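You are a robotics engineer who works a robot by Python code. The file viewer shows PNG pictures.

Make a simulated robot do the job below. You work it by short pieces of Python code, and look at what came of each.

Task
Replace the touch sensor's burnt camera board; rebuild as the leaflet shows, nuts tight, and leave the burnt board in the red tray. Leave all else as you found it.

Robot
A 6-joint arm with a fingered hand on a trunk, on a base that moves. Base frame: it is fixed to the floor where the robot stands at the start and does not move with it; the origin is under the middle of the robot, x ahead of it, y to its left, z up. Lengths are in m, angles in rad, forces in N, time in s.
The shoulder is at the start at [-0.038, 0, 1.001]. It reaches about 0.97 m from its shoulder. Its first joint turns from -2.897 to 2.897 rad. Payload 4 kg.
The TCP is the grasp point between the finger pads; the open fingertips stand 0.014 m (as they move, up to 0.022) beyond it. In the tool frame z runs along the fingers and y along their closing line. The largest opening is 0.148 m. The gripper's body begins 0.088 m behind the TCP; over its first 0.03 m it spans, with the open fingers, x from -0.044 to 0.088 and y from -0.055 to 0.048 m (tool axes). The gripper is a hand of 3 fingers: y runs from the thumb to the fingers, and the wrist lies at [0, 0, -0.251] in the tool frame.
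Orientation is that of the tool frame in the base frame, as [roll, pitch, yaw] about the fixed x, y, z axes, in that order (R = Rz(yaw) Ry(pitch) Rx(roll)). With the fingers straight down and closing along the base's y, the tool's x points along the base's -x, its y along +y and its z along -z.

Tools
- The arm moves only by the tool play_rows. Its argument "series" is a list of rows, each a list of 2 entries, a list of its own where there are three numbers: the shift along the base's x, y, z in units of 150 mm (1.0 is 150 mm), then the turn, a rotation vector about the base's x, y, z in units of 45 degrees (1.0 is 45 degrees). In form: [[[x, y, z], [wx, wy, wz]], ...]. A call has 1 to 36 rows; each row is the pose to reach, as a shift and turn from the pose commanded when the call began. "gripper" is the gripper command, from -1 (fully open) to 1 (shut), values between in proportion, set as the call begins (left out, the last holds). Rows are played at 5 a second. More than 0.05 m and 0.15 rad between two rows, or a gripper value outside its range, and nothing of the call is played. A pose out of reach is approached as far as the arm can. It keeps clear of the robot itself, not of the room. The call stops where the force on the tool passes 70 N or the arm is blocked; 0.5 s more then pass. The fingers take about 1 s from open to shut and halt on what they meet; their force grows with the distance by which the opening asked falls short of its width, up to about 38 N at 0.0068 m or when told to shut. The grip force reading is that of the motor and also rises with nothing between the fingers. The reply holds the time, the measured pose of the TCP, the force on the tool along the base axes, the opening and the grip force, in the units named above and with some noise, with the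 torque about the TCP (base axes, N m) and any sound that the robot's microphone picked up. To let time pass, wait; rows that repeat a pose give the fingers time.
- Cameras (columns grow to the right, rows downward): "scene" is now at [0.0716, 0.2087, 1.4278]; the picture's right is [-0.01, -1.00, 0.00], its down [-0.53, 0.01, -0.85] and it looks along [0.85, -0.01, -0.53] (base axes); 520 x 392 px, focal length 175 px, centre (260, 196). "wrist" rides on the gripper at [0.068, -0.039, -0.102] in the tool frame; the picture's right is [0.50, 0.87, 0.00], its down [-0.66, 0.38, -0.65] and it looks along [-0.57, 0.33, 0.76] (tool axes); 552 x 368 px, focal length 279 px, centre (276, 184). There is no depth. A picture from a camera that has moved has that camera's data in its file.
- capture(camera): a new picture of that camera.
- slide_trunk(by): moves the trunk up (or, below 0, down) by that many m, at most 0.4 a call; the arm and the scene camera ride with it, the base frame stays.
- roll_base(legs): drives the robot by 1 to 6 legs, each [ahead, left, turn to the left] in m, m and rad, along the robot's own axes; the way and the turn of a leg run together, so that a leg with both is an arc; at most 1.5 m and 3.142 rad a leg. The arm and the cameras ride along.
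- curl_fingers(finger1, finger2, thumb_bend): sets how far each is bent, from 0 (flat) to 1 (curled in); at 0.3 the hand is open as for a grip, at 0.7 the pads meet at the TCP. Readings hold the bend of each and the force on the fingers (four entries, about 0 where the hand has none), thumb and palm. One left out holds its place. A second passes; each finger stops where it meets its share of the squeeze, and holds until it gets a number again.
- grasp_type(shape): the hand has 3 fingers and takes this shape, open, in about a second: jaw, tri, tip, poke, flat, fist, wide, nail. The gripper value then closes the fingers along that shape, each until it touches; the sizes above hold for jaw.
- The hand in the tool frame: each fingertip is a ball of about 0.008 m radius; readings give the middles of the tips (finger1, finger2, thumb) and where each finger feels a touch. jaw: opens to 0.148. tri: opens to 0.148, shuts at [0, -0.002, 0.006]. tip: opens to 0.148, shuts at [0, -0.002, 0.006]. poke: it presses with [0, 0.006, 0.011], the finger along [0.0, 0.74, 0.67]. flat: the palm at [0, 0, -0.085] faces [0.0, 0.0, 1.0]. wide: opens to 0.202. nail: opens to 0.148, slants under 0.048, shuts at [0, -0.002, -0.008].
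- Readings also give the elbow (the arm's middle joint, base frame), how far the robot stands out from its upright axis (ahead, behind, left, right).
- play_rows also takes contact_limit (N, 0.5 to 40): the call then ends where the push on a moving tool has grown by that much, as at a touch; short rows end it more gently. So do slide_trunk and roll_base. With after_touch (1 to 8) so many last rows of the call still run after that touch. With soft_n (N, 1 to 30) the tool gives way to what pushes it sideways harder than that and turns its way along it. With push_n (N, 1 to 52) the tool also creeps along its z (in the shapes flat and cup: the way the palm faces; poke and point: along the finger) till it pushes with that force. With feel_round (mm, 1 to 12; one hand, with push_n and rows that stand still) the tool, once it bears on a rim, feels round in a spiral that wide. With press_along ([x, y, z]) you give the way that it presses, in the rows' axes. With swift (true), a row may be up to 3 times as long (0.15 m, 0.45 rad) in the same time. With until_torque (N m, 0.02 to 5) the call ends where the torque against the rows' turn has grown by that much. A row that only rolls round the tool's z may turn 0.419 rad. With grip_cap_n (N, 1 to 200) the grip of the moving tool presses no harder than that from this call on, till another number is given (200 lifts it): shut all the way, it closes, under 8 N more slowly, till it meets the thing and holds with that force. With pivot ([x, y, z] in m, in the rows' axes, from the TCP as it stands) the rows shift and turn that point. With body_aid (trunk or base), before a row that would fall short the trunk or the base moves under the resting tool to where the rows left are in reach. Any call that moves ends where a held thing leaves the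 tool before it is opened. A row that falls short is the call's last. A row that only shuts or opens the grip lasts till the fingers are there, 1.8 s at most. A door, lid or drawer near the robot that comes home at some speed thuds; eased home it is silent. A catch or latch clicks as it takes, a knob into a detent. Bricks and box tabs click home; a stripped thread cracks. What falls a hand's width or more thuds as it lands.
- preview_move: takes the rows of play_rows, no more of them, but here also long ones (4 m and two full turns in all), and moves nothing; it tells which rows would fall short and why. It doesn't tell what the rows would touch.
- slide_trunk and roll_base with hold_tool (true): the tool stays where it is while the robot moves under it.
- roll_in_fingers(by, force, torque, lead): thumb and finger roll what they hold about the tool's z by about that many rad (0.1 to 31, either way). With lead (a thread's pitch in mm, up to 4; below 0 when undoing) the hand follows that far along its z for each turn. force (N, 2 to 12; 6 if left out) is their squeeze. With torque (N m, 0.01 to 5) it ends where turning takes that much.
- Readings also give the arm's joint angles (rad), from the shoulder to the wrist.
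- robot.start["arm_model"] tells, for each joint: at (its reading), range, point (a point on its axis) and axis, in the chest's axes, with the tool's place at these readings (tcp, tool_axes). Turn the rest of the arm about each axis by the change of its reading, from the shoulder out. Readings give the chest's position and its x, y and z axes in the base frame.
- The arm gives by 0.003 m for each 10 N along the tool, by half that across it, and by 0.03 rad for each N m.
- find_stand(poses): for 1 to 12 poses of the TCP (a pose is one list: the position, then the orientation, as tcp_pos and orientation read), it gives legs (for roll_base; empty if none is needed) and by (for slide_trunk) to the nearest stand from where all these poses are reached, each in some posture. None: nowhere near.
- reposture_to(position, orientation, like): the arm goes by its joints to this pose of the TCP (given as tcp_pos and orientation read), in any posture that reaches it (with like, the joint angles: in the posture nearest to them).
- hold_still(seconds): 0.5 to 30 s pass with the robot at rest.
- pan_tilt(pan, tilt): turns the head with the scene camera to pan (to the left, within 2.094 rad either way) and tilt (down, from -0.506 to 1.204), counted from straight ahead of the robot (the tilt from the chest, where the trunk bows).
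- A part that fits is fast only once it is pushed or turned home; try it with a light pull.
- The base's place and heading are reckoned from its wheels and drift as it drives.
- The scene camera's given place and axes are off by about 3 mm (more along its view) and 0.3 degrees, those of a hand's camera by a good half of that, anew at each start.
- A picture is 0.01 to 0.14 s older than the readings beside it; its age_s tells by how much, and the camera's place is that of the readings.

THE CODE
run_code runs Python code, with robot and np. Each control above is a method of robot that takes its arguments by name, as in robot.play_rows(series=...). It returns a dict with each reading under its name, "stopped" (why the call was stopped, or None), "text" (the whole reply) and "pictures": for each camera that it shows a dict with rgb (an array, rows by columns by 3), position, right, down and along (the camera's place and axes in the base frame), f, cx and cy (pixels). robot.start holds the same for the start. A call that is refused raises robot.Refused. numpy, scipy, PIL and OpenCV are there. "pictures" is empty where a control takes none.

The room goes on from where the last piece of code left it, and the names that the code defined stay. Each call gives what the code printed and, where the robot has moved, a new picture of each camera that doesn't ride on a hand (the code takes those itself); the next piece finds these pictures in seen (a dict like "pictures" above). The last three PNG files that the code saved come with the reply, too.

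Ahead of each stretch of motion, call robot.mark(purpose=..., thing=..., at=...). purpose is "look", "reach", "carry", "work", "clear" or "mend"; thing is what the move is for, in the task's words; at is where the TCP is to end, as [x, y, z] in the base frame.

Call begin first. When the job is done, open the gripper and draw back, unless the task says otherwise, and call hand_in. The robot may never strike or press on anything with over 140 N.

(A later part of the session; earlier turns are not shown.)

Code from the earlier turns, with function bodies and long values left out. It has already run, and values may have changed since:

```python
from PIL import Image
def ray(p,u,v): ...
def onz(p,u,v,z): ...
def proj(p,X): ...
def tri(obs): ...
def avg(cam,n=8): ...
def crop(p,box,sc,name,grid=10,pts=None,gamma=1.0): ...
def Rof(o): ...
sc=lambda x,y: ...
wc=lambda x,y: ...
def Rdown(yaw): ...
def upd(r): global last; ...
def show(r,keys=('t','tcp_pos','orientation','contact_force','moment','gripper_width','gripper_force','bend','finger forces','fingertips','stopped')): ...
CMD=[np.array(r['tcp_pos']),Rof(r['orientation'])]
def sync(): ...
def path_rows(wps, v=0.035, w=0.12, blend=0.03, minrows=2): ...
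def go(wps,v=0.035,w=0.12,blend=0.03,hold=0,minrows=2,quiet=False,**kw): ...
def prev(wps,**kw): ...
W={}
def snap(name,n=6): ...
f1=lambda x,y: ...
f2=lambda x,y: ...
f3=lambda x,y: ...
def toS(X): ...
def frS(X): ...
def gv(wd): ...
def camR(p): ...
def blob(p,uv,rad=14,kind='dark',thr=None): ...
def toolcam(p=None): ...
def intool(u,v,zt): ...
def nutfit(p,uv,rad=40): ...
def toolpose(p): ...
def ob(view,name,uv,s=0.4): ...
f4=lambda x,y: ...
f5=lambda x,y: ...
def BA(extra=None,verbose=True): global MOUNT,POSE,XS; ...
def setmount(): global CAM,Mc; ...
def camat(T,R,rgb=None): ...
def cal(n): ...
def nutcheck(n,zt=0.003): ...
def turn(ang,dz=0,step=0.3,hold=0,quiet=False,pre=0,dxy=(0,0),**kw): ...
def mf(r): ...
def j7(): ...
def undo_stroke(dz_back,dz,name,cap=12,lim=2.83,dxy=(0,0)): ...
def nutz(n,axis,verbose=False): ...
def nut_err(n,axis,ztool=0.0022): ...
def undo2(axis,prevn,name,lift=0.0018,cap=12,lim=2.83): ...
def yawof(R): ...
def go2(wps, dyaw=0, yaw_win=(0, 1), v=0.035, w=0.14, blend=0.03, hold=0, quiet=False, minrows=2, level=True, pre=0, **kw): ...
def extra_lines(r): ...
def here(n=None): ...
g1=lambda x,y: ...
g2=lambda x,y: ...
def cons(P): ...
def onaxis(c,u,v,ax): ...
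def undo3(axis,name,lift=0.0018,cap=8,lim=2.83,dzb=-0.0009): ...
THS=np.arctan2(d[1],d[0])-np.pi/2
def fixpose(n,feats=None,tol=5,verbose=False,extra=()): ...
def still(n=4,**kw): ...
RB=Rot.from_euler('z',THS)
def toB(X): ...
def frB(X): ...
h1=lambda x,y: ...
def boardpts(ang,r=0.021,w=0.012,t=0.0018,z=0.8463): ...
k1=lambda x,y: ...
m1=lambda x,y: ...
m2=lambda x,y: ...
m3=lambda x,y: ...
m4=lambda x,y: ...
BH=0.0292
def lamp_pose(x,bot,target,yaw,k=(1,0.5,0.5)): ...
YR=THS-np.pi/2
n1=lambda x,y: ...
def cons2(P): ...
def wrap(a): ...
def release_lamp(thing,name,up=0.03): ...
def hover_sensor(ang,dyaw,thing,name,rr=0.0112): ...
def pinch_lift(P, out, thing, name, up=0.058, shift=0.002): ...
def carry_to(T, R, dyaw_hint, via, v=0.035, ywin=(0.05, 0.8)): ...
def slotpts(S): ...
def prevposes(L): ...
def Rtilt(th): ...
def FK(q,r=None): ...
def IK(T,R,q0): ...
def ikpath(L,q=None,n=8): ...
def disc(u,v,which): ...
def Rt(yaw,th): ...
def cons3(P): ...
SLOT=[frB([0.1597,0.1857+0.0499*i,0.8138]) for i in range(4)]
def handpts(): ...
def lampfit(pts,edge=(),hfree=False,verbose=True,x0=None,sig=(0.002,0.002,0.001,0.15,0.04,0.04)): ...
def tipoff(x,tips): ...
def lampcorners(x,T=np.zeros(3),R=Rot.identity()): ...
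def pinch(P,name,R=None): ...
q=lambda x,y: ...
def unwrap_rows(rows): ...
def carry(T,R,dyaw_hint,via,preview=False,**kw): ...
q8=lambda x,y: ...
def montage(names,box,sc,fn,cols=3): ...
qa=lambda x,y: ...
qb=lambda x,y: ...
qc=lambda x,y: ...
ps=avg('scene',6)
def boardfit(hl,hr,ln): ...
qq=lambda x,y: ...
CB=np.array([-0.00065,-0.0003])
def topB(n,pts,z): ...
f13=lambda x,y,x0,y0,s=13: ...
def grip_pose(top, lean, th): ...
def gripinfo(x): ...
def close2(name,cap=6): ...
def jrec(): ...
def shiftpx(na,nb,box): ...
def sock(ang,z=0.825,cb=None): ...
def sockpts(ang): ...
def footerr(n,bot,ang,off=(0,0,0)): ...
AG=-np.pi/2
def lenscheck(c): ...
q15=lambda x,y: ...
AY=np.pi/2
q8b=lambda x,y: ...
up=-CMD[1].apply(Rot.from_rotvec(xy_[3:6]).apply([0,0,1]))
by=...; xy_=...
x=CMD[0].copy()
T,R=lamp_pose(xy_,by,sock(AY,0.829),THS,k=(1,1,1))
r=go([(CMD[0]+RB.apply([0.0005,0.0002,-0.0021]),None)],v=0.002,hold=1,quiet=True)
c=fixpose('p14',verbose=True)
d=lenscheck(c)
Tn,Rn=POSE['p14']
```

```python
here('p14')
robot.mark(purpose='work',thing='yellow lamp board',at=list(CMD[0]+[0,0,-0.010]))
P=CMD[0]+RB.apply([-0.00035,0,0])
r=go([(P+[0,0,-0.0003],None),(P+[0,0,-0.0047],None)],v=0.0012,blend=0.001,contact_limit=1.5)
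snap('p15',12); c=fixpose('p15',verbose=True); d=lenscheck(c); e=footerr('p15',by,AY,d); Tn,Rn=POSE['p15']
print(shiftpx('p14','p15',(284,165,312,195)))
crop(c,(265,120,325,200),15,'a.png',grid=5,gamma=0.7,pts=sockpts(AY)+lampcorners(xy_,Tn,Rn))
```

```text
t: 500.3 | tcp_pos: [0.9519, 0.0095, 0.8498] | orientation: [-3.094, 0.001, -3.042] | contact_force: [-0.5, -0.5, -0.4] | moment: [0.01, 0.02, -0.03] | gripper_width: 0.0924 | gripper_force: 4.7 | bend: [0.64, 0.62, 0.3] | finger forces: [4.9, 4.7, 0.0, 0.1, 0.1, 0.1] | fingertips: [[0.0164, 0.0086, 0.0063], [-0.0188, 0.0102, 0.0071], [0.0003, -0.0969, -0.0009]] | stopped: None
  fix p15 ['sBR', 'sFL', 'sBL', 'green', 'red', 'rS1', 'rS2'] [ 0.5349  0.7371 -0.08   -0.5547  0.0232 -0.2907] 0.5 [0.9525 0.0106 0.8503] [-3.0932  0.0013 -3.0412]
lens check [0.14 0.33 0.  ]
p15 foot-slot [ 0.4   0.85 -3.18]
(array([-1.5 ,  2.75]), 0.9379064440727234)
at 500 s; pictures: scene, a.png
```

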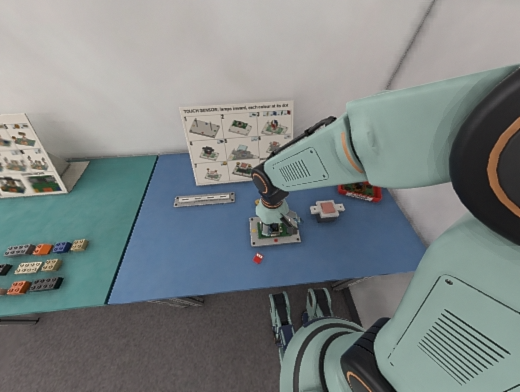

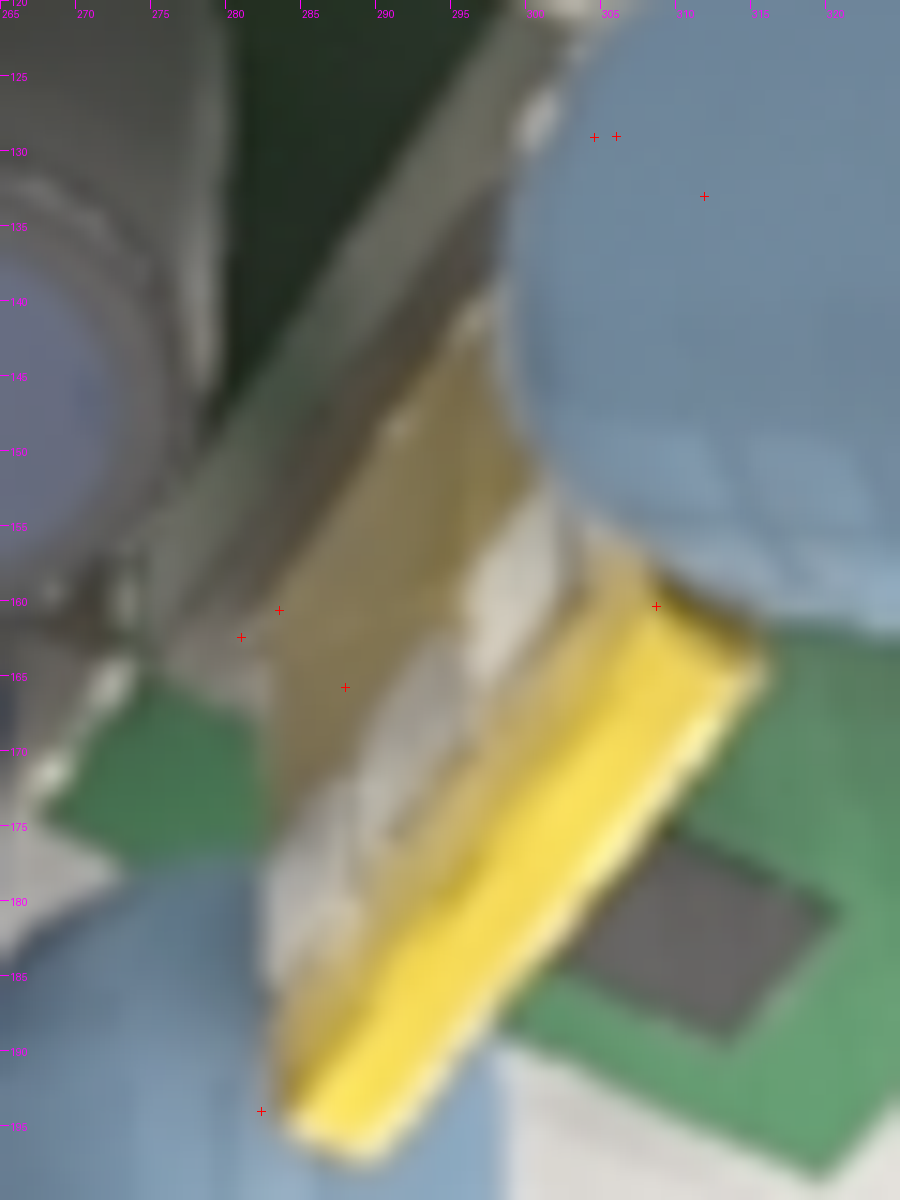

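```python
here('p15')
r=go([(CMD[0]+RB.apply([-0.0002,-0.0005,-0.0058]),None)],v=0.0015,contact_limit=2)
snap('p16',10); c=fixpose('p16',verbose=True); d=lenscheck(c); e=footerr('p16',by,AY,d); Tn,Rn=POSE['p16']
crop(c,(265,120,325,200),15,'a.png',grid=5,gamma=0.7,pts=sockpts(AY)+lampcorners(xy_,Tn,Rn))
```

```text
t: 501.8 | tcp_pos: [0.9536, 0.0092, 0.8441] | orientation: [-3.096, 0.001, -3.042] | contact_force: [0.0, 0.0, 0.8] | moment: [-0.02, -0.01, -0.02] | gripper_width: 0.0924 | gripper_force: 4.8 | bend: [0.64, 0.62, 0.3] | finger forces: [4.9, 4.8, 0.1, 0.0, 0.1, 0.0] | fingertips: [[0.0164, 0.0086, 0.0063], [-0.0188, 0.0102, 0.0071], [0.0003, -0.0969, -0.0009]] | stopped: None
  fix p16 ['sBR', 'sFL', 'sBL', 'green', 'red', 'rS1', 'rS2'] [-1.0882 -0.0092 -0.1235 -0.8525  0.3882  0.2361] 0.5 [0.9522 0.01   0.8442] [-3.0939  0.0014 -3.0406]
lens check [0.2  0.37 0.  ]
p16 foot-slot [-0.04  0.24 -9.23]
at 502 s; pictures: scene, a.png
```

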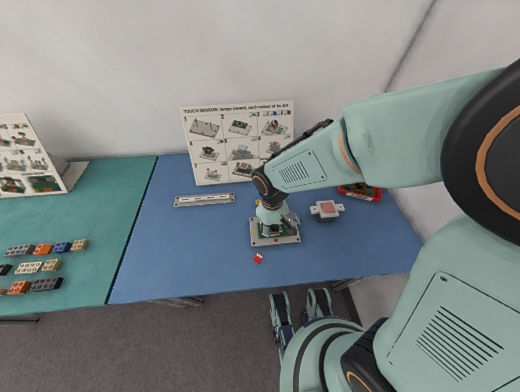

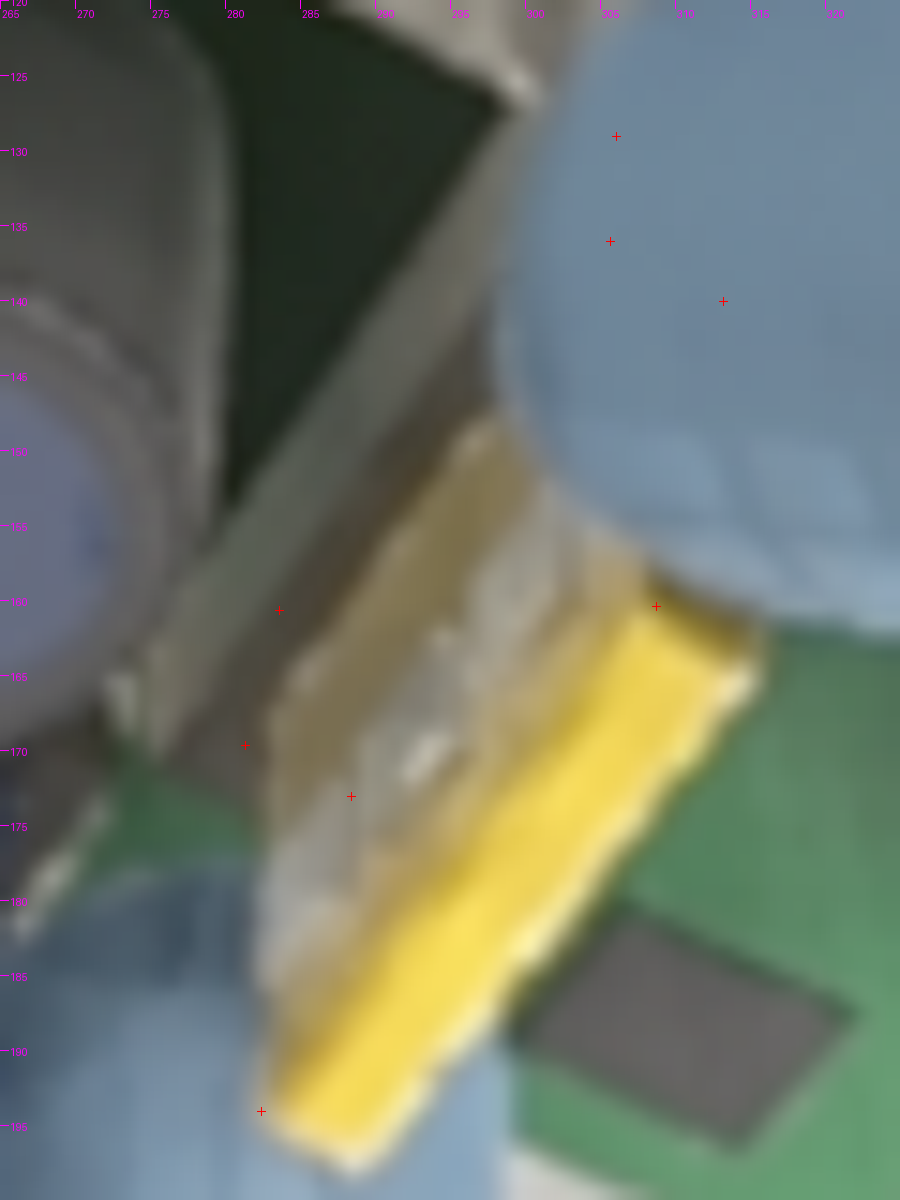

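```python
here('p16')
c=release_lamp('yellow lamp board','p17'); lenscheck(c)
crop(c,(220,60,340,180),10,'a.png',pts=sockpts(np.pi)+[p+RB.apply([CB[0],CB[1],0]) for a in(0,AG,AY) for p in boardpts(a,r=0.02093)])
crop(cal('l1'),(305,205,365,255),16,'b.png',grid=5)
crop(cal('p16'),(430,0,540,90),9,'c.png',grid=10)
```

```text
released [0.59, 0.59, 0.3] [0.0, 0.0, 0.0, 0.1, 0.0, 0.1] [[0.0246, 0.0137, 0.0058], [-0.0238, 0.0139, 0.006]]
  fix p17 ['sBR', 'sFL', 'sBL', 'green', 'red', 'rS1', 'rS2'] [ 0.5694 -0.0376  0.2873 -0.8955 -0.1884 -0.1698] 0.6 [0.9521 0.0095 0.8745] [-3.0945  0.0021 -3.0403]
lens check [0.15 0.37 0.  ]
at 504 s; pictures: scene, a.png, b.png, c.png
```

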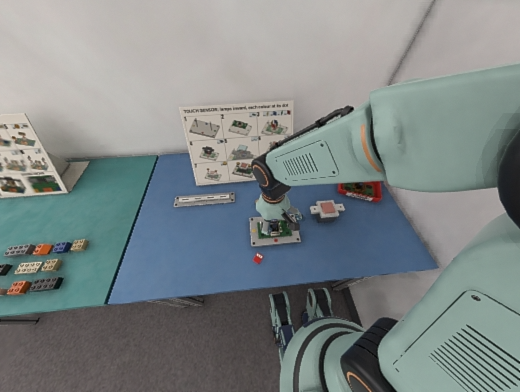

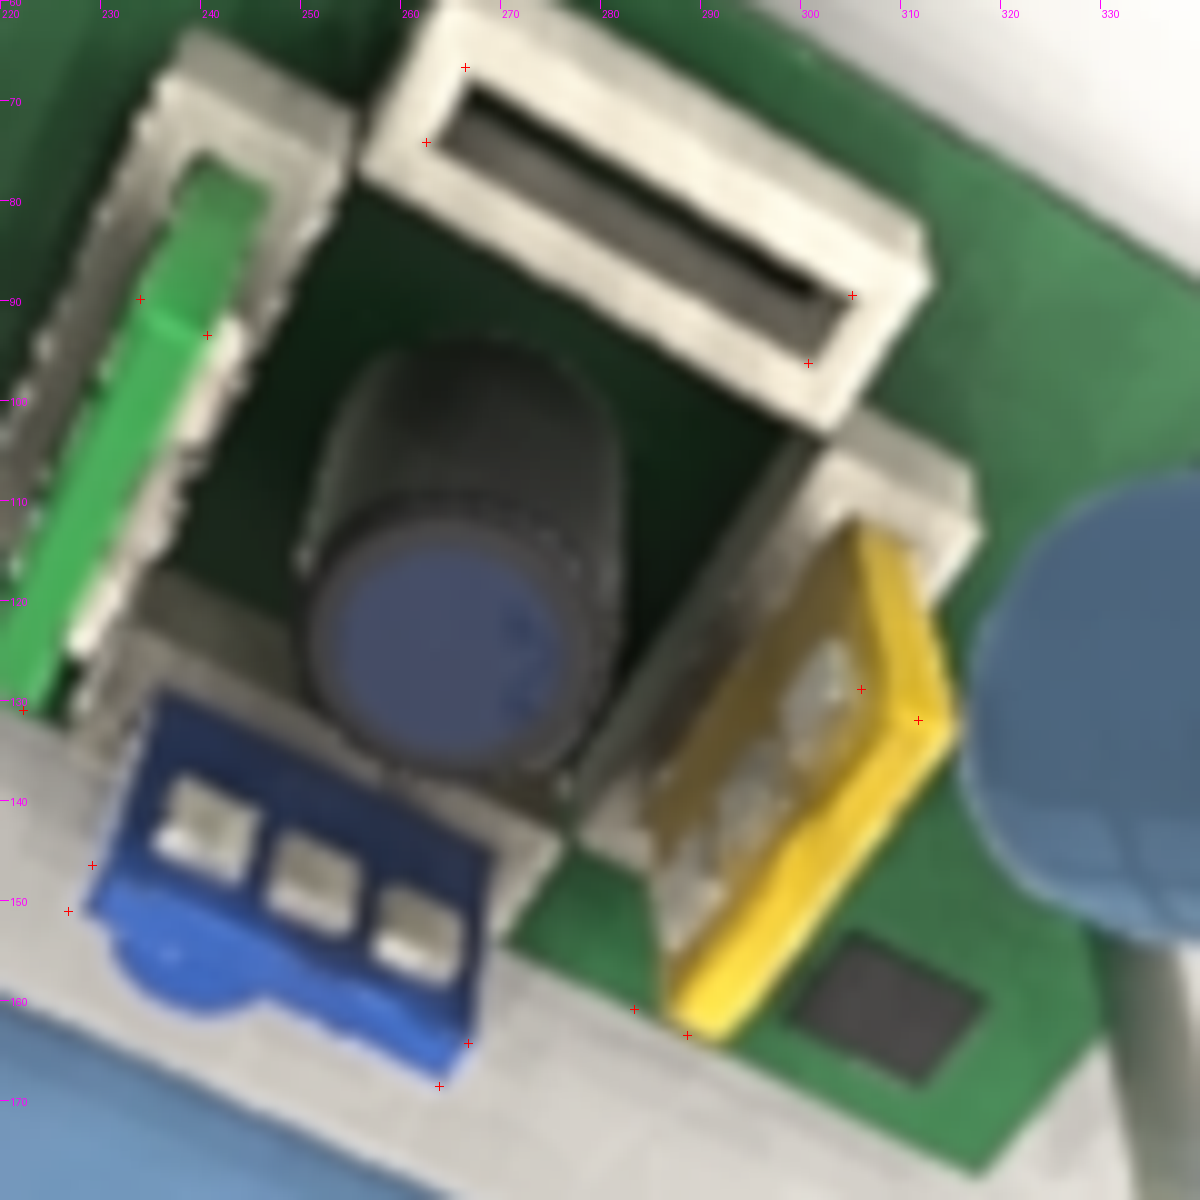

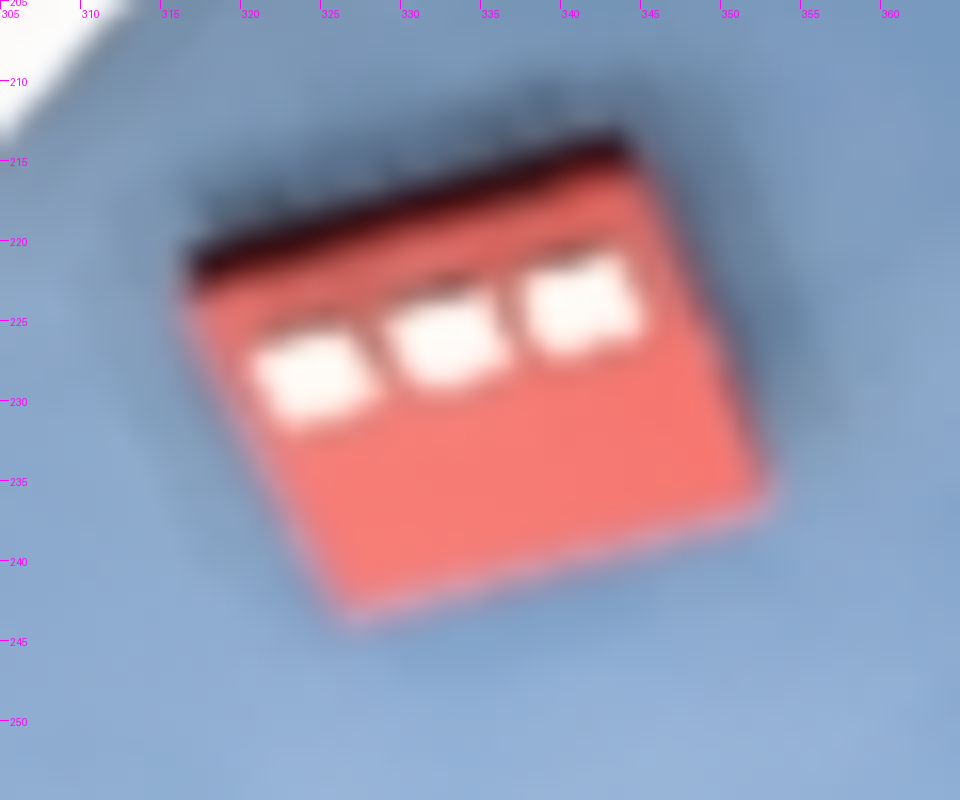

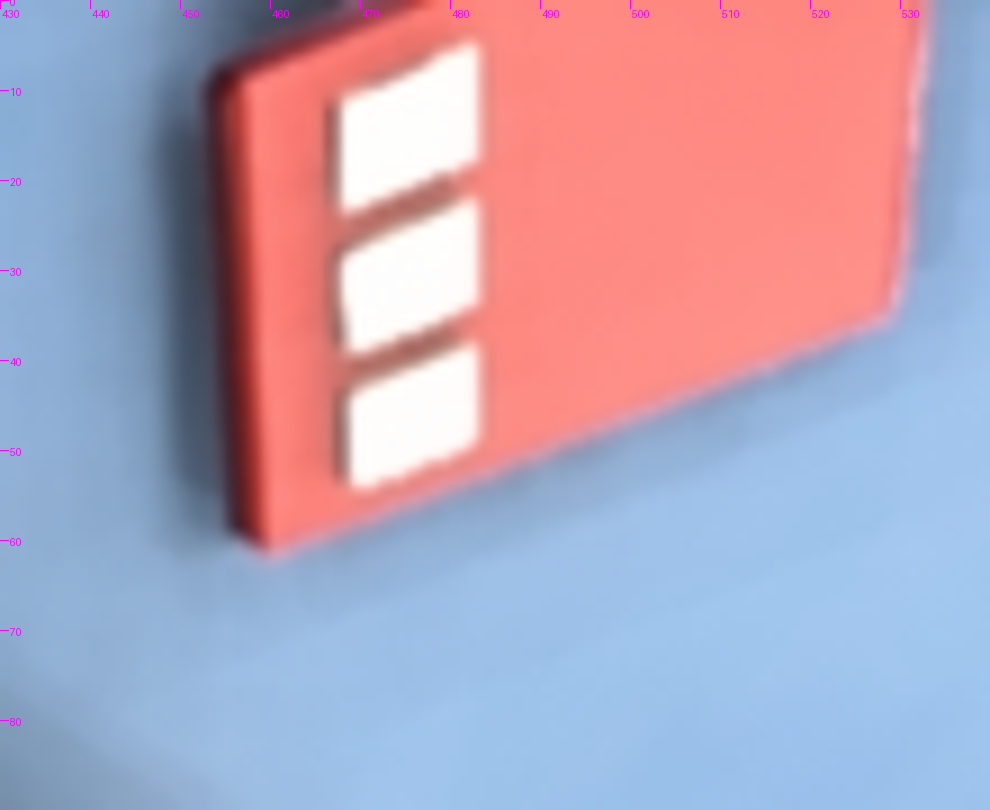

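```python
cl=cal('l1'); X=np.array([onz(cl,305+x/16,205+y/16,0.8051) for x,y in[(180,295),(635,168),(778,505),(345,625)]]); print(toB(X[0]),toB(X[1]),toB(X[2]),toB(X[3]))
RC=X.mean(0); dl=((X[2]+X[3])-(X[0]+X[1]))/2; print(RC,toB(RC),dl,np.linalg.norm(dl),np.arctan2(dl[1],dl[0]),np.linalg.norm(X[1]-X[0]))
cp=cal('p16'); Y=np.array([onz(cp,430+x/9,y/9,0.8051) for x,y in[(245,88),(268,557),(895,318)]]); print([toB(y) for y in Y],(Y[0]+Y[2])/2, np.arctan2(*(Y[2]-Y[1])[1::-1]))
# how the yellow one lay in the hand at its nail grip
for n,pts in(('h1',[(131,176),(211,214),(274,131),(192,77)]),):
    c_=cal(n); Z=np.array([onz(c_,190+x/2.2,70+y/2.2,0.8051) for x,y in pts]); print(n,Z.mean(0),Z); Tn,Rn=toolpose(W['h2']); print(Rn.inv().apply(Z-Tn)*1000)
for n in('h2','h3','h4','h5','h6','h7','h9','h10'):
    Tn,Rn=POSE.get(n,toolpose(W[n])); print(n,toB(Tn).round(4),yawof(Rn)-THS,(Rdown(yawof(Rn)).inv()*Rn).as_rotvec().round(3))
crop(cal('h4'),(220,80,330,190),9,'a.png',pts=slotpts(SLOT[3])+slotpts(SLOT[2]))
crop(cal('h7'),(250,100,340,200),10,'b.png')
```

```text
[-0.0741  0.0658  0.8051] [-0.0881  0.0467  0.8051] [-0.1117  0.0635  0.8051] [-0.098   0.0836  0.8051]
[0.855  0.0538 0.8051] [-0.093   0.0649  0.8051] [-0.0256  0.0145  0.    ] 0.02939348176050311 2.625501966996526 0.02372954928172455
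[array([-0.0891,  0.0476,  0.8051]), array([-0.0753,  0.0667,  0.8051]), array([-0.0982,  0.0836,  0.8051])] [0.8543 0.0545 0.8051] 2.618929045825844
h1 [0.9212 0.1765 0.8051] [[0.9225 0.1578 0.8051]
 [0.9399 0.1735 0.8051]
 [0.9206 0.1945 0.8051]
 [0.9019 0.1801 0.8051]]
[[-14.1279 -16.5777  -5.0545]
 [-13.7033   6.9176  -5.011 ]
 [ 14.8359   6.1678  -4.9769]
 [ 16.2351 -17.4205  -5.0184]]
h2 [-0.0084  0.1814  0.8001] -0.968260679755601 [-0.002  0.001 -0.   ]
h3 [0.1653 0.3227 0.8195] -1.5710177823951852 [-0.003  0.004 -0.   ]
h4 [0.1654 0.3223 0.8428] -1.57150596409892 [-0.004  0.004 -0.   ]
h5 [0.1588 0.3155 0.852 ] -3.154498244740613 [0.999 0.005 0.003]
h6 [0.1595 0.3145 0.8305] -3.157620222955348 [ 0.991 -0.01  -0.005]
h7 [0.1593 0.3138 0.8307] -3.157551200669814 [ 0.989 -0.01  -0.005]
h9 [0.1489 0.3346 0.8465] -1.569654019207424 [-0.399  0.006 -0.001]
h10 [0.1482 0.3339 0.8343] -1.5698072470507043 [-0.399  0.007 -0.001]
at 504 s; pictures: a.png, b.png
```

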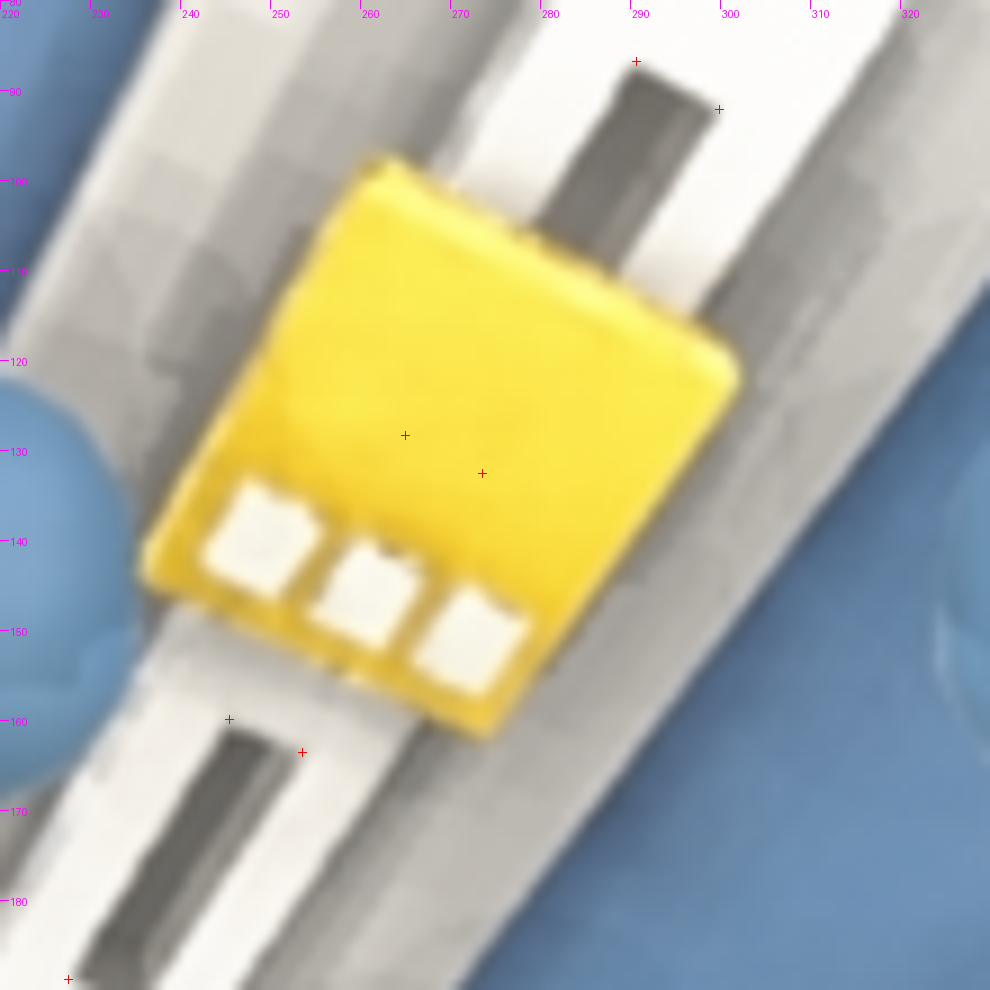

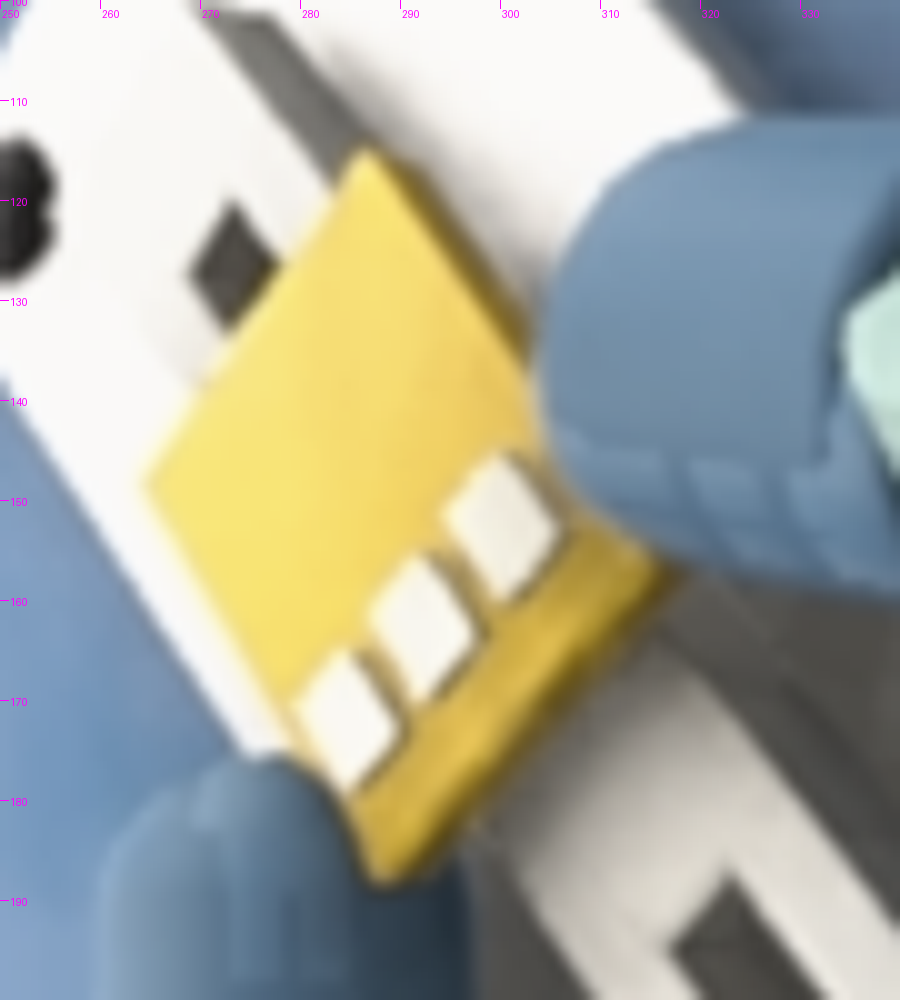

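```python
print('nail closed-on-board distal joint',disc(368.6,130.9,1),' l1',disc(363,134,1))
print([toB(onz(ps,u,v,0.8015)).round(3) for u,v in[(258,286),(200,294)]])
YN=2.622-np.pi
RC=np.array([0.8547,0.0541,0.8051]); RC2=RC+RB.apply([-0.006,0.040,0])
R57=Rt(THS-np.pi,1.0)
q_=ikpath([(RC+[0,0,0.11],Rdown(YN)),(RC+[0,0,0.01],Rdown(YN)),(RC2,Rdown(YN)),(frB([0.165,0.29,0.85]),Rdown(YR)),(frB([0.165,0.27,0.82]),Rdown(YR)),(frB([0.16,0.26,0.87]),Rt(YR-0.8,0.5)),(frB([0.16,0.264,0.83]),R57),(frB([0.16,0.27,0.87]),Rt(YR-0.8,0.3)),(frB([0.148,0.2855,0.835]),Rt(YR,-0.4))])
print('earlier place'); q_=ikpath([(frB([0.16,0.31,0.87]),Rt(YR-0.8,0.5)),(frB([0.16,0.314,0.83]),R57)],q=IK(frB([0.165,0.32,0.85]),Rdown(YR),q_)[0])
```

```text
nail closed-on-board distal joint (np.float64(0.0415), np.float64(-0.0181))  l1 (np.float64(0.0394), np.float64(-0.0184))
[array([-0.175,  0.071,  0.802]), array([-0.179,  0.245,  0.802])]
[-0.71 -0.13  2.3  -0.18  0.83 -0.11] err 0.0000 
[-0.67  0.09  2.4  -0.26  0.5  -0.04] err 0.0000 
[-0.77  0.17  2.34 -0.29  0.5   0.09] err 0.0000 
[-0.71  0.81  0.95 -0.14  1.23  0.75] err 0.0000 
[-0.68  0.8   1.07 -0.14  1.13  0.73] err 0.0000 
[-0.49  0.81  0.94  0.39  1.38  1.18] err 0.0000 
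[-0.34  0.66  1.64  1.39  0.88  0.8 ] err 0.0000 
[-0.57  0.77  0.97  0.19  1.3   1.31] err 0.0000 
[-0.82  0.61  1.48 -0.67  0.73  1.26] err 0.0000 
earlier place
[-0.55  0.92  0.73  0.39  1.45  1.28] err 0.0000 
[-0.42  0.71  1.56  1.41  0.82  0.87] err 0.0000
at 504 s; pictures: none, as the robot has not moved
```

```python
fd=np.array([np.cos(2.622),np.sin(2.622),0]); RN=Rdown(YN)
TIP2=np.array([-0.0238,0.0139,0.014])
Pp=RC+fd*0.002-RN.apply(TIP2); print(Pp,toB(Pp))
here('p17'); x=CMD[0].copy()
robot.mark(purpose='mend',thing='red lamp board',at=list(Pp))
r=carry(Pp+[0,0,0.008],RN,-0.63,[[x[0],x[1],0.915],[Pp[0]+0.01,Pp[1]-0.005,0.912],[Pp[0],Pp[1],0.88]],ywin=(0.2,0.65))
snap('q1',8); c=fixpose('q1',verbose=True)
crop(c,(190,110,390,270),5,'a.png',pts=[RC+fd*0.002])
```

```text
[0.8254 0.0548 0.8191] [-0.1223  0.0693  0.8191]
t: 506.6 | tcp_pos: [0.8257, 0.0549, 0.8268] | orientation: [-3.137, -0.003, 2.622] | contact_force: [0.1, 0.1, 1.0] | moment: [-0.01, 0.03, 0.0] | gripper_width: 0.0985 | gripper_force: 0.0 | bend: [0.59, 0.59, 0.3] | finger forces: [0.0, 0.1, 0.0, 0.0, 0.0, 0.1] | fingertips: [[0.0246, 0.0137, 0.0058], [-0.0238, 0.0139, 0.006], [0.0003, -0.0969, -0.0009]] | stopped: None
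  j7 0.04 []
  fix q1 ['sFL', 'sBL', 'red', 'rS1', 'rS2'] [ 0.586  -0.0996 -0.0285 -0.1715  0.4473  0.7737] 1.7 [0.8257 0.055  0.827 ] [-3.1371 -0.0033  2.6237]
at 507 s; pictures: scene, a.png
```

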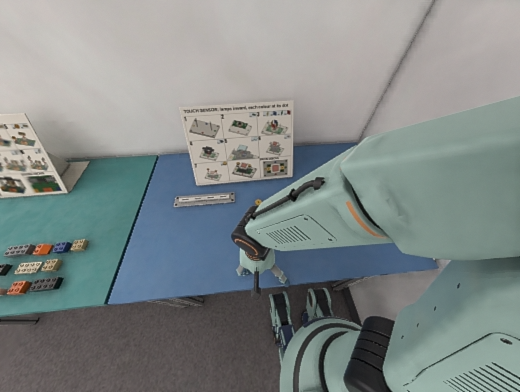

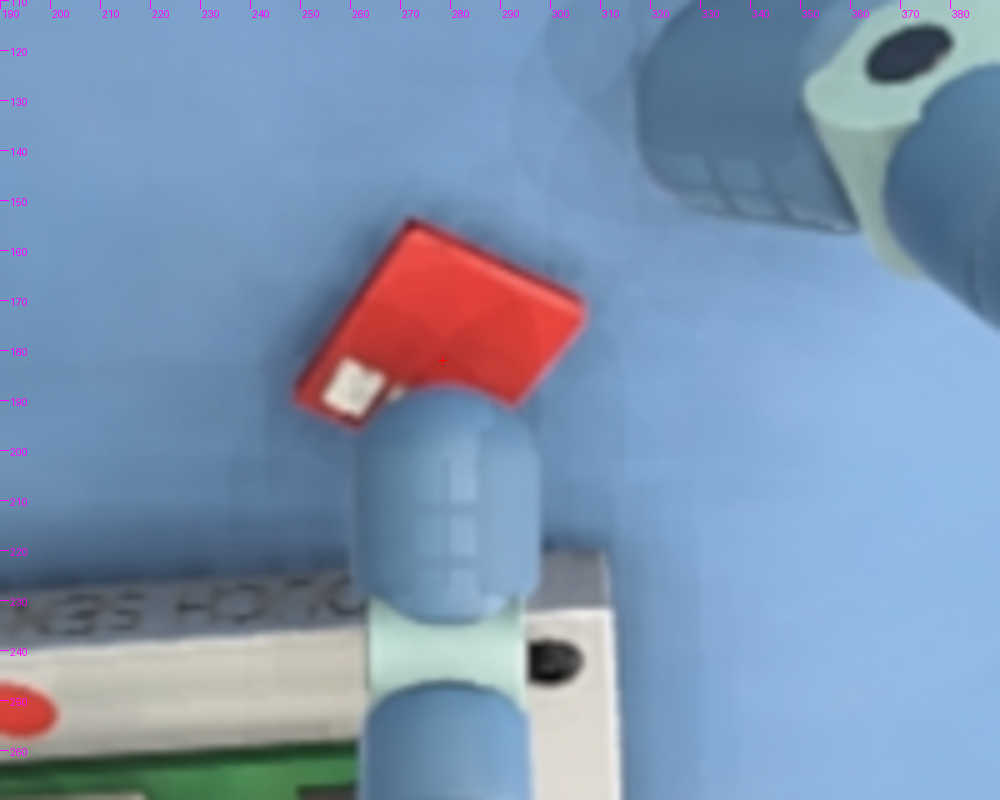

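```python
here('q1')
r=go([(CMD[0]+[0,0,-0.0102],None)],v=0.002,contact_limit=1.5)
print(extra_lines(r))
if r['finger forces'][1]>0.7:
    here()
    r=go([(CMD[0]+RB.apply([-0.005,0.041,0]),None)],v=0.005)
    print(extra_lines(r))
snap('q2',8); c=fixpose('q2',verbose=True)
crop(c,(190,110,390,270),5,'a.png')
```

```text
t: 508.5 | tcp_pos: [0.8249, 0.0545, 0.8189] | orientation: [-3.14, -0.002, 2.624] | contact_force: [-0.2, -0.4, 0.1] | moment: [-0.01, -0.03, 0.04] | gripper_width: 0.0985 | gripper_force: 0.3 | bend: [0.59, 0.59, 0.3] | finger forces: [0.0, 0.2, 0.0, 0.1, 0.0, 0.0] | fingertips: [[0.0246, 0.0137, 0.0058], [-0.0251, 0.0149, 0.0061], [0.0003, -0.0969, -0.0009]] | stopped: stopped in row 7: the force on the tool changed by as much as was asked; the commanded pose now lies on the row's line, as far along as the tool got
["stopped in row 7: the force on the tool changed by as much as was asked; the commanded pose now lies on the row's line, as far along as the tool got"]
  fix q2 ['sFL', 'sBL', 'red', 'rS1', 'rS2'] [-0.0266 -0.3881  0.1835 -0.7444  0.9327  0.0466] 0.8 [0.8255 0.0543 0.8192] [-3.1385 -0.0017  2.6247]
at 508 s; pictures: scene, a.png
```

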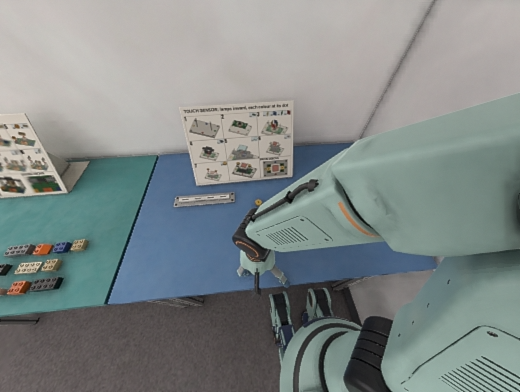

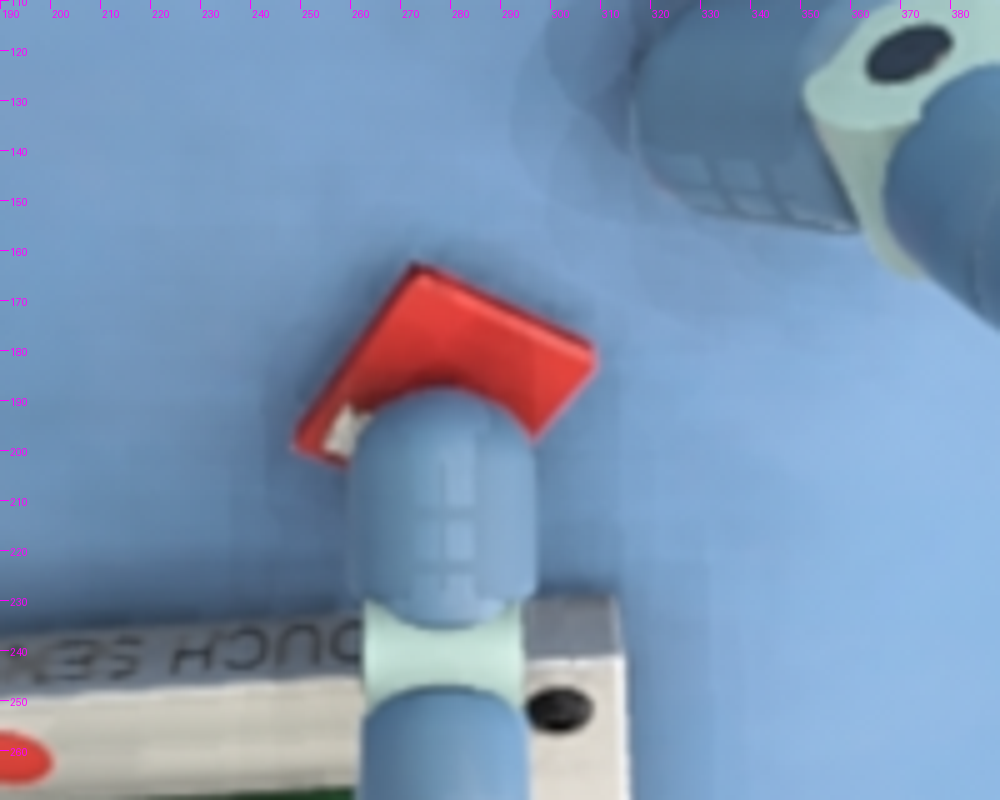

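```python
here('q2')
D=RB.apply([-0.005,0.041,0]); u=np.array([0,0,0.06,0.18,0.32,0.46,0.6,0.74,0.86,0.95,1])
r=upd(robot.play_rows(series=[[list(map(float,(D*t+[0,0,-0.001])/0.15)),[0,0,0]] for t in u],push_n=2)); show(r); print(extra_lines(r)); sync()
snap('q3',8); c=fixpose('q3',verbose=True)
crop(c,(190,110,390,270),5,'a.png')
```

```text
t: 511.2 | tcp_pos: [0.8161, 0.0953, 0.8187] | orientation: [-3.14, 0.0, 2.624] | contact_force: [0.4, 0.1, 2.1] | moment: [-0.01, -0.09, 0.01] | gripper_width: 0.0985 | gripper_force: 1.6 | bend: [0.59, 0.6, 0.3] | finger forces: [0.0, 2.4, 0.0, 0.1, 0.0, 0.0] | fingertips: [[0.0246, 0.0137, 0.0058], [-0.0228, 0.0138, 0.0062], [0.0003, -0.0969, -0.0009]] | stopped: None
['touch: [-, [-0.0232, 0.0134, 0.0152], -]']
  fix q3 ['sFL', 'red', 'yellow'] [ 0.0488  0.2896  0.1076 -0.0866 -0.2223  0.0096] 0.8 [0.8156 0.0949 0.8189] [-3.1397  0.0008  2.6247]
at 511 s; pictures: scene, a.png
```

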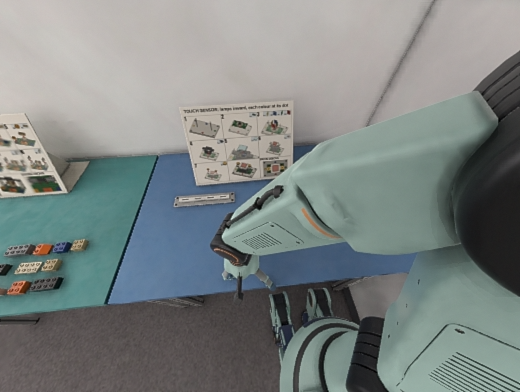

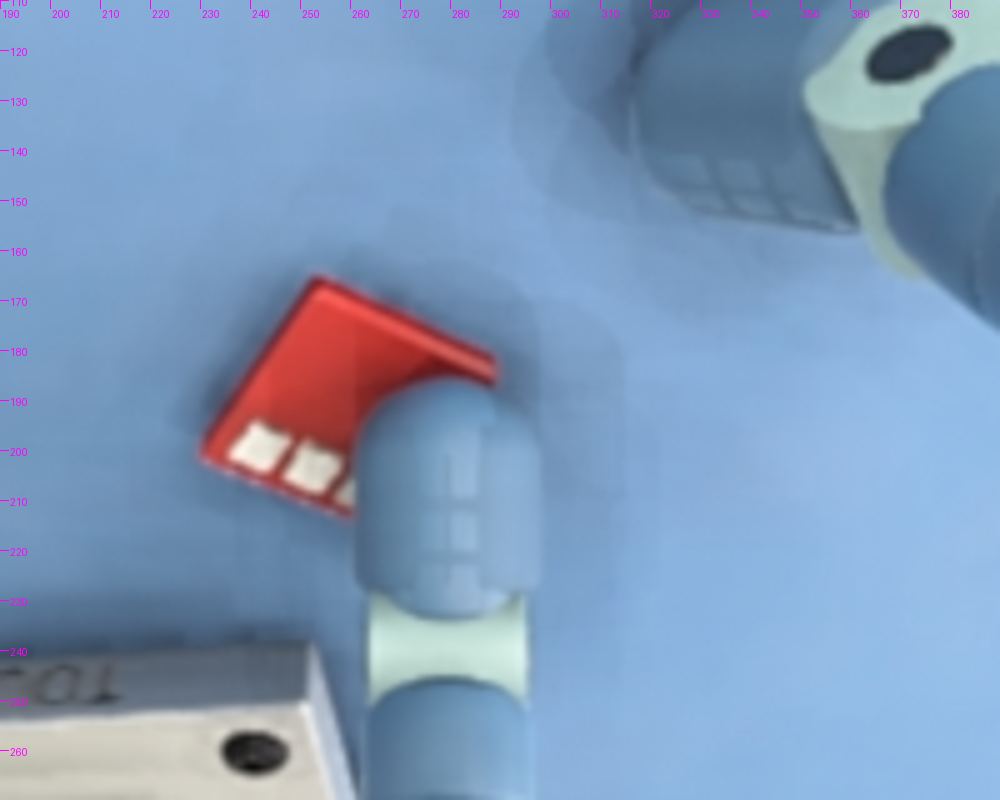

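```python
q5=lambda x,y:(190+x/5,110+y/5)
Z=np.array([onz(c,*q5(*p),0.8051) for p in[(318,287),(497,368),(200,457),(355,520)]]); print([toB(z).round(4) for z in Z])
fdn=Z[0]-Z[2]; print(np.linalg.norm(fdn),np.arctan2(fdn[1],fdn[0])); wd=Z[1]-Z[0]; print(np.linalg.norm(wd),np.arctan2(wd[1],wd[0])+np.pi/2)
RC=(Z[1]+Z[2])/2; print(RC,toB(RC)); PC=onz(c,*q5(308,708),0.8125); print('plate corner',toB(PC))
an=np.arctan2(fdn[1],fdn[0])
for da in(0,0.08):
    Rn_=Rdown(an-np.pi+da); Tn_=RC-Rn_.apply([0.0008,-0.0052,0]); e2=Rn_.apply([-0.866,0.5,0]); v_=(PC-Tn_)[:2]; print('corner along finger',v_@e2[:2],'aside',e2[0]*v_[1]-e2[1]*v_[0])
```

```text
[array([-0.1185,  0.0958,  0.8051]), array([-0.1052,  0.1138,  0.8051]), array([-0.0952,  0.078 ,  0.8051]), array([-0.0825,  0.0946,  0.8051])]
0.029349466242501107 2.6040820279661676
0.022332868097065105 2.618756261575336
[0.8443 0.0838 0.8051] [-0.1002  0.0959  0.8051]
plate corner [-0.0553  0.0847  0.8125]
corner along finger 0.04265146347265378 aside -0.009438272350515472
corner along finger 0.042078169550163594 aside -0.013092830977297923
at 511 s; pictures: none, as the robot has not moved
```

```python
here('q3')
D=fd*0.010; u=np.array([0.15,0.4,0.65,0.88,1])
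r=upd(robot.play_rows(series=[[list(map(float,(D*t)/0.15)),[0,0,0]] for t in u],push_n=2.5)); show(r); print(extra_lines(r)); sync()
snap('q4',4); fixpose('q4'); here('q4'); x=CMD[0].copy()
Th=RC+fd*0.008-RN.apply([0.0008,-0.0052,0]); Th[2]=0.842
r=go([(x+[0,0,0.015],None),(Th,RN)],v=0.012,blend=0.012)
r=upd(robot.grasp_type(shape='nail')); show(r)
snap('q5',8); c=fixpose('q5',verbose=True)
crop(c,(220,80,340,200),9,'a.png')
```

```text
t: 512.8 | tcp_pos: [0.8071, 0.1003, 0.8183] | orientation: [-3.142, 0.0, 2.624] | contact_force: [-0.2, 0.4, 2.3] | moment: [0.01, -0.11, 0.01] | gripper_width: 0.0985 | gripper_force: 1.6 | bend: [0.59, 0.59, 0.3] | finger forces: [0.0, 2.3, 0.0, 0.1, 0.0, 0.1] | fingertips: [[0.0246, 0.0137, 0.0058], [-0.0231, 0.0152, 0.0061], [0.0003, -0.0969, -0.0009]] | stopped: None
['touch: [-, [-0.0239, 0.0119, 0.0145], -]']
t: 514.4 | tcp_pos: [0.8423, 0.0924, 0.8431] | orientation: [-3.14, -0.001, 2.62] | contact_force: [-0.4, -0.1, 0.4] | moment: [0.01, 0.03, 0.03] | gripper_width: 0.0985 | gripper_force: 0.1 | bend: [0.59, 0.6, 0.3] | finger forces: [0.0, 0.0, 0.0, 0.0, 0.1, 0.1] | fingertips: [[0.0246, 0.0137, 0.0058], [-0.0231, 0.0152, 0.0061], [0.0003, -0.0969, -0.0009]] | stopped: None
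t: 515.3 | tcp_pos: [0.8422, 0.0922, 0.843] | orientation: [-3.14, 0.001, 2.62] | contact_force: [0.6, -1.1, 0.3] | moment: [0.0, 0.0, -0.02] | gripper_width: 0.1431 | gripper_force: 0.0 | bend: [0.31, 0.31, 0.32] | finger forces: [0.0, 0.0, 0.1, 0.1, 0.0, 0.0] | fingertips: [[0.0692, 0.041, 0.0071], [-0.0699, 0.0402, 0.0076], [-0.0002, -0.0822, 0.0057]] | stopped: None
  fix q5 ['sFL', 'red', 'yellow', 'rS1', 'rS2'] [-0.2987 -0.2982 -0.0615  0.0329  0.3483 -0.2692] 0.9 [0.8413 0.0921 0.8414] [-3.1398  0.0007  2.6193]
at 515 s; pictures: scene, a.png
```

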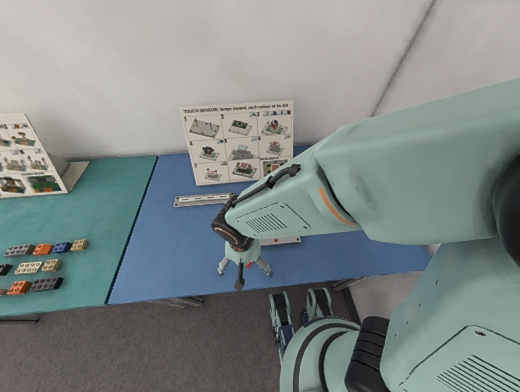

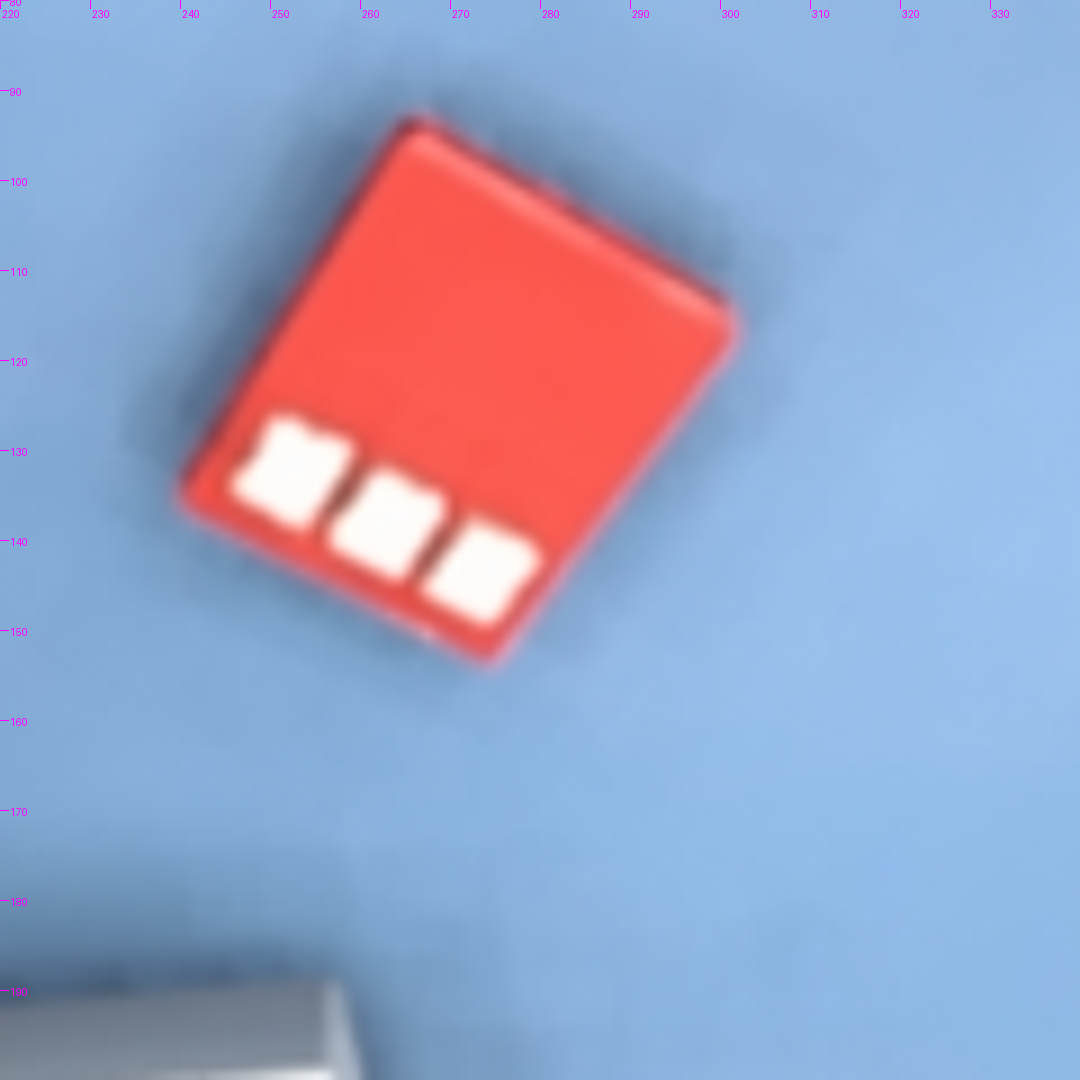

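```python
Z=np.array([onz(c,220+x/9,80+y/9,0.8051) for x,y in[(415,128),(742,322),(490,668),(180,500)]]); RC=Z.mean(0)
fdn=(Z[0]+Z[1]-Z[2]-Z[3])/2; wd=(Z[1]+Z[2]-Z[0]-Z[3])/2; an=(np.arctan2(fdn[1],fdn[0])+np.arctan2(wd[1],wd[0])+np.pi/2)/2; print(RC,toB(RC),an,np.linalg.norm(fdn),np.linalg.norm(wd))
RN=Rdown(an-np.pi); Tg=RC-RN.apply([0.0003,-0.0052,0]); e2=RN.apply([-0.866,0.5,0]); v_=(PC-Tg)[:2]; print('corner along',v_@e2[:2],'aside',e2[0]*v_[1]-e2[1]*v_[0])
here('q5')
robot.mark(purpose='mend',thing='red lamp board',at=[Tg[0],Tg[1],0.80])
r=go([(np.r_[Tg[:2],0.832],RN),(np.r_[Tg[:2],0.817],RN)],v=0.003,blend=0.004,gripper=gv(0.046),grip_cap_n=5,hold=1)
snap('q6',8); c=fixpose('q6',verbose=True); Tn,Rn=POSE['q6']; print(Rn.inv().apply(Z-Tn)*1000)
crop(c,(190,70,390,250),5,'a.png',pts=Z)
```

```text
[0.8399 0.0875 0.8051] [-0.1041  0.1     0.8051] 2.5809766838978767 0.029443547173381508 0.023365359786015925
corner along 0.04772030624570794 aside -0.012117223996375307
t: 517.8 | tcp_pos: [0.8421, 0.0917, 0.8183] | orientation: [3.14, -0.004, 2.578] | contact_force: [-0.4, 0.8, 0.5] | moment: [0.0, -0.03, -0.01] | gripper_width: 0.0482 | gripper_force: 0.1 | bend: [0.61, 0.61, 0.5] | finger forces: [0.1, 0.0, 0.1, 0.0, 0.0, 0.0] | fingertips: [[0.0266, 0.0157, -0.0081], [-0.0269, 0.0155, -0.0085], [-0.0001, -0.0311, -0.0083]] | stopped: None
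  fix q6 ['sFL', 'yellow', 'rS1', 'rS2'] [ 0.3135  0.0422 -0.1576 -0.6898  1.5157 -0.0833] 1.8 [0.8422 0.0915 0.8177] [ 3.1407 -0.0046  2.5797]
[[ 14.3291 -16.2999  12.612 ]
 [ 14.4861   6.758   12.6338]
 [-15.2451   7.3043  12.4961]
 [-14.8242 -16.3677  12.4764]]
at 518 s; pictures: scene, a.png
```

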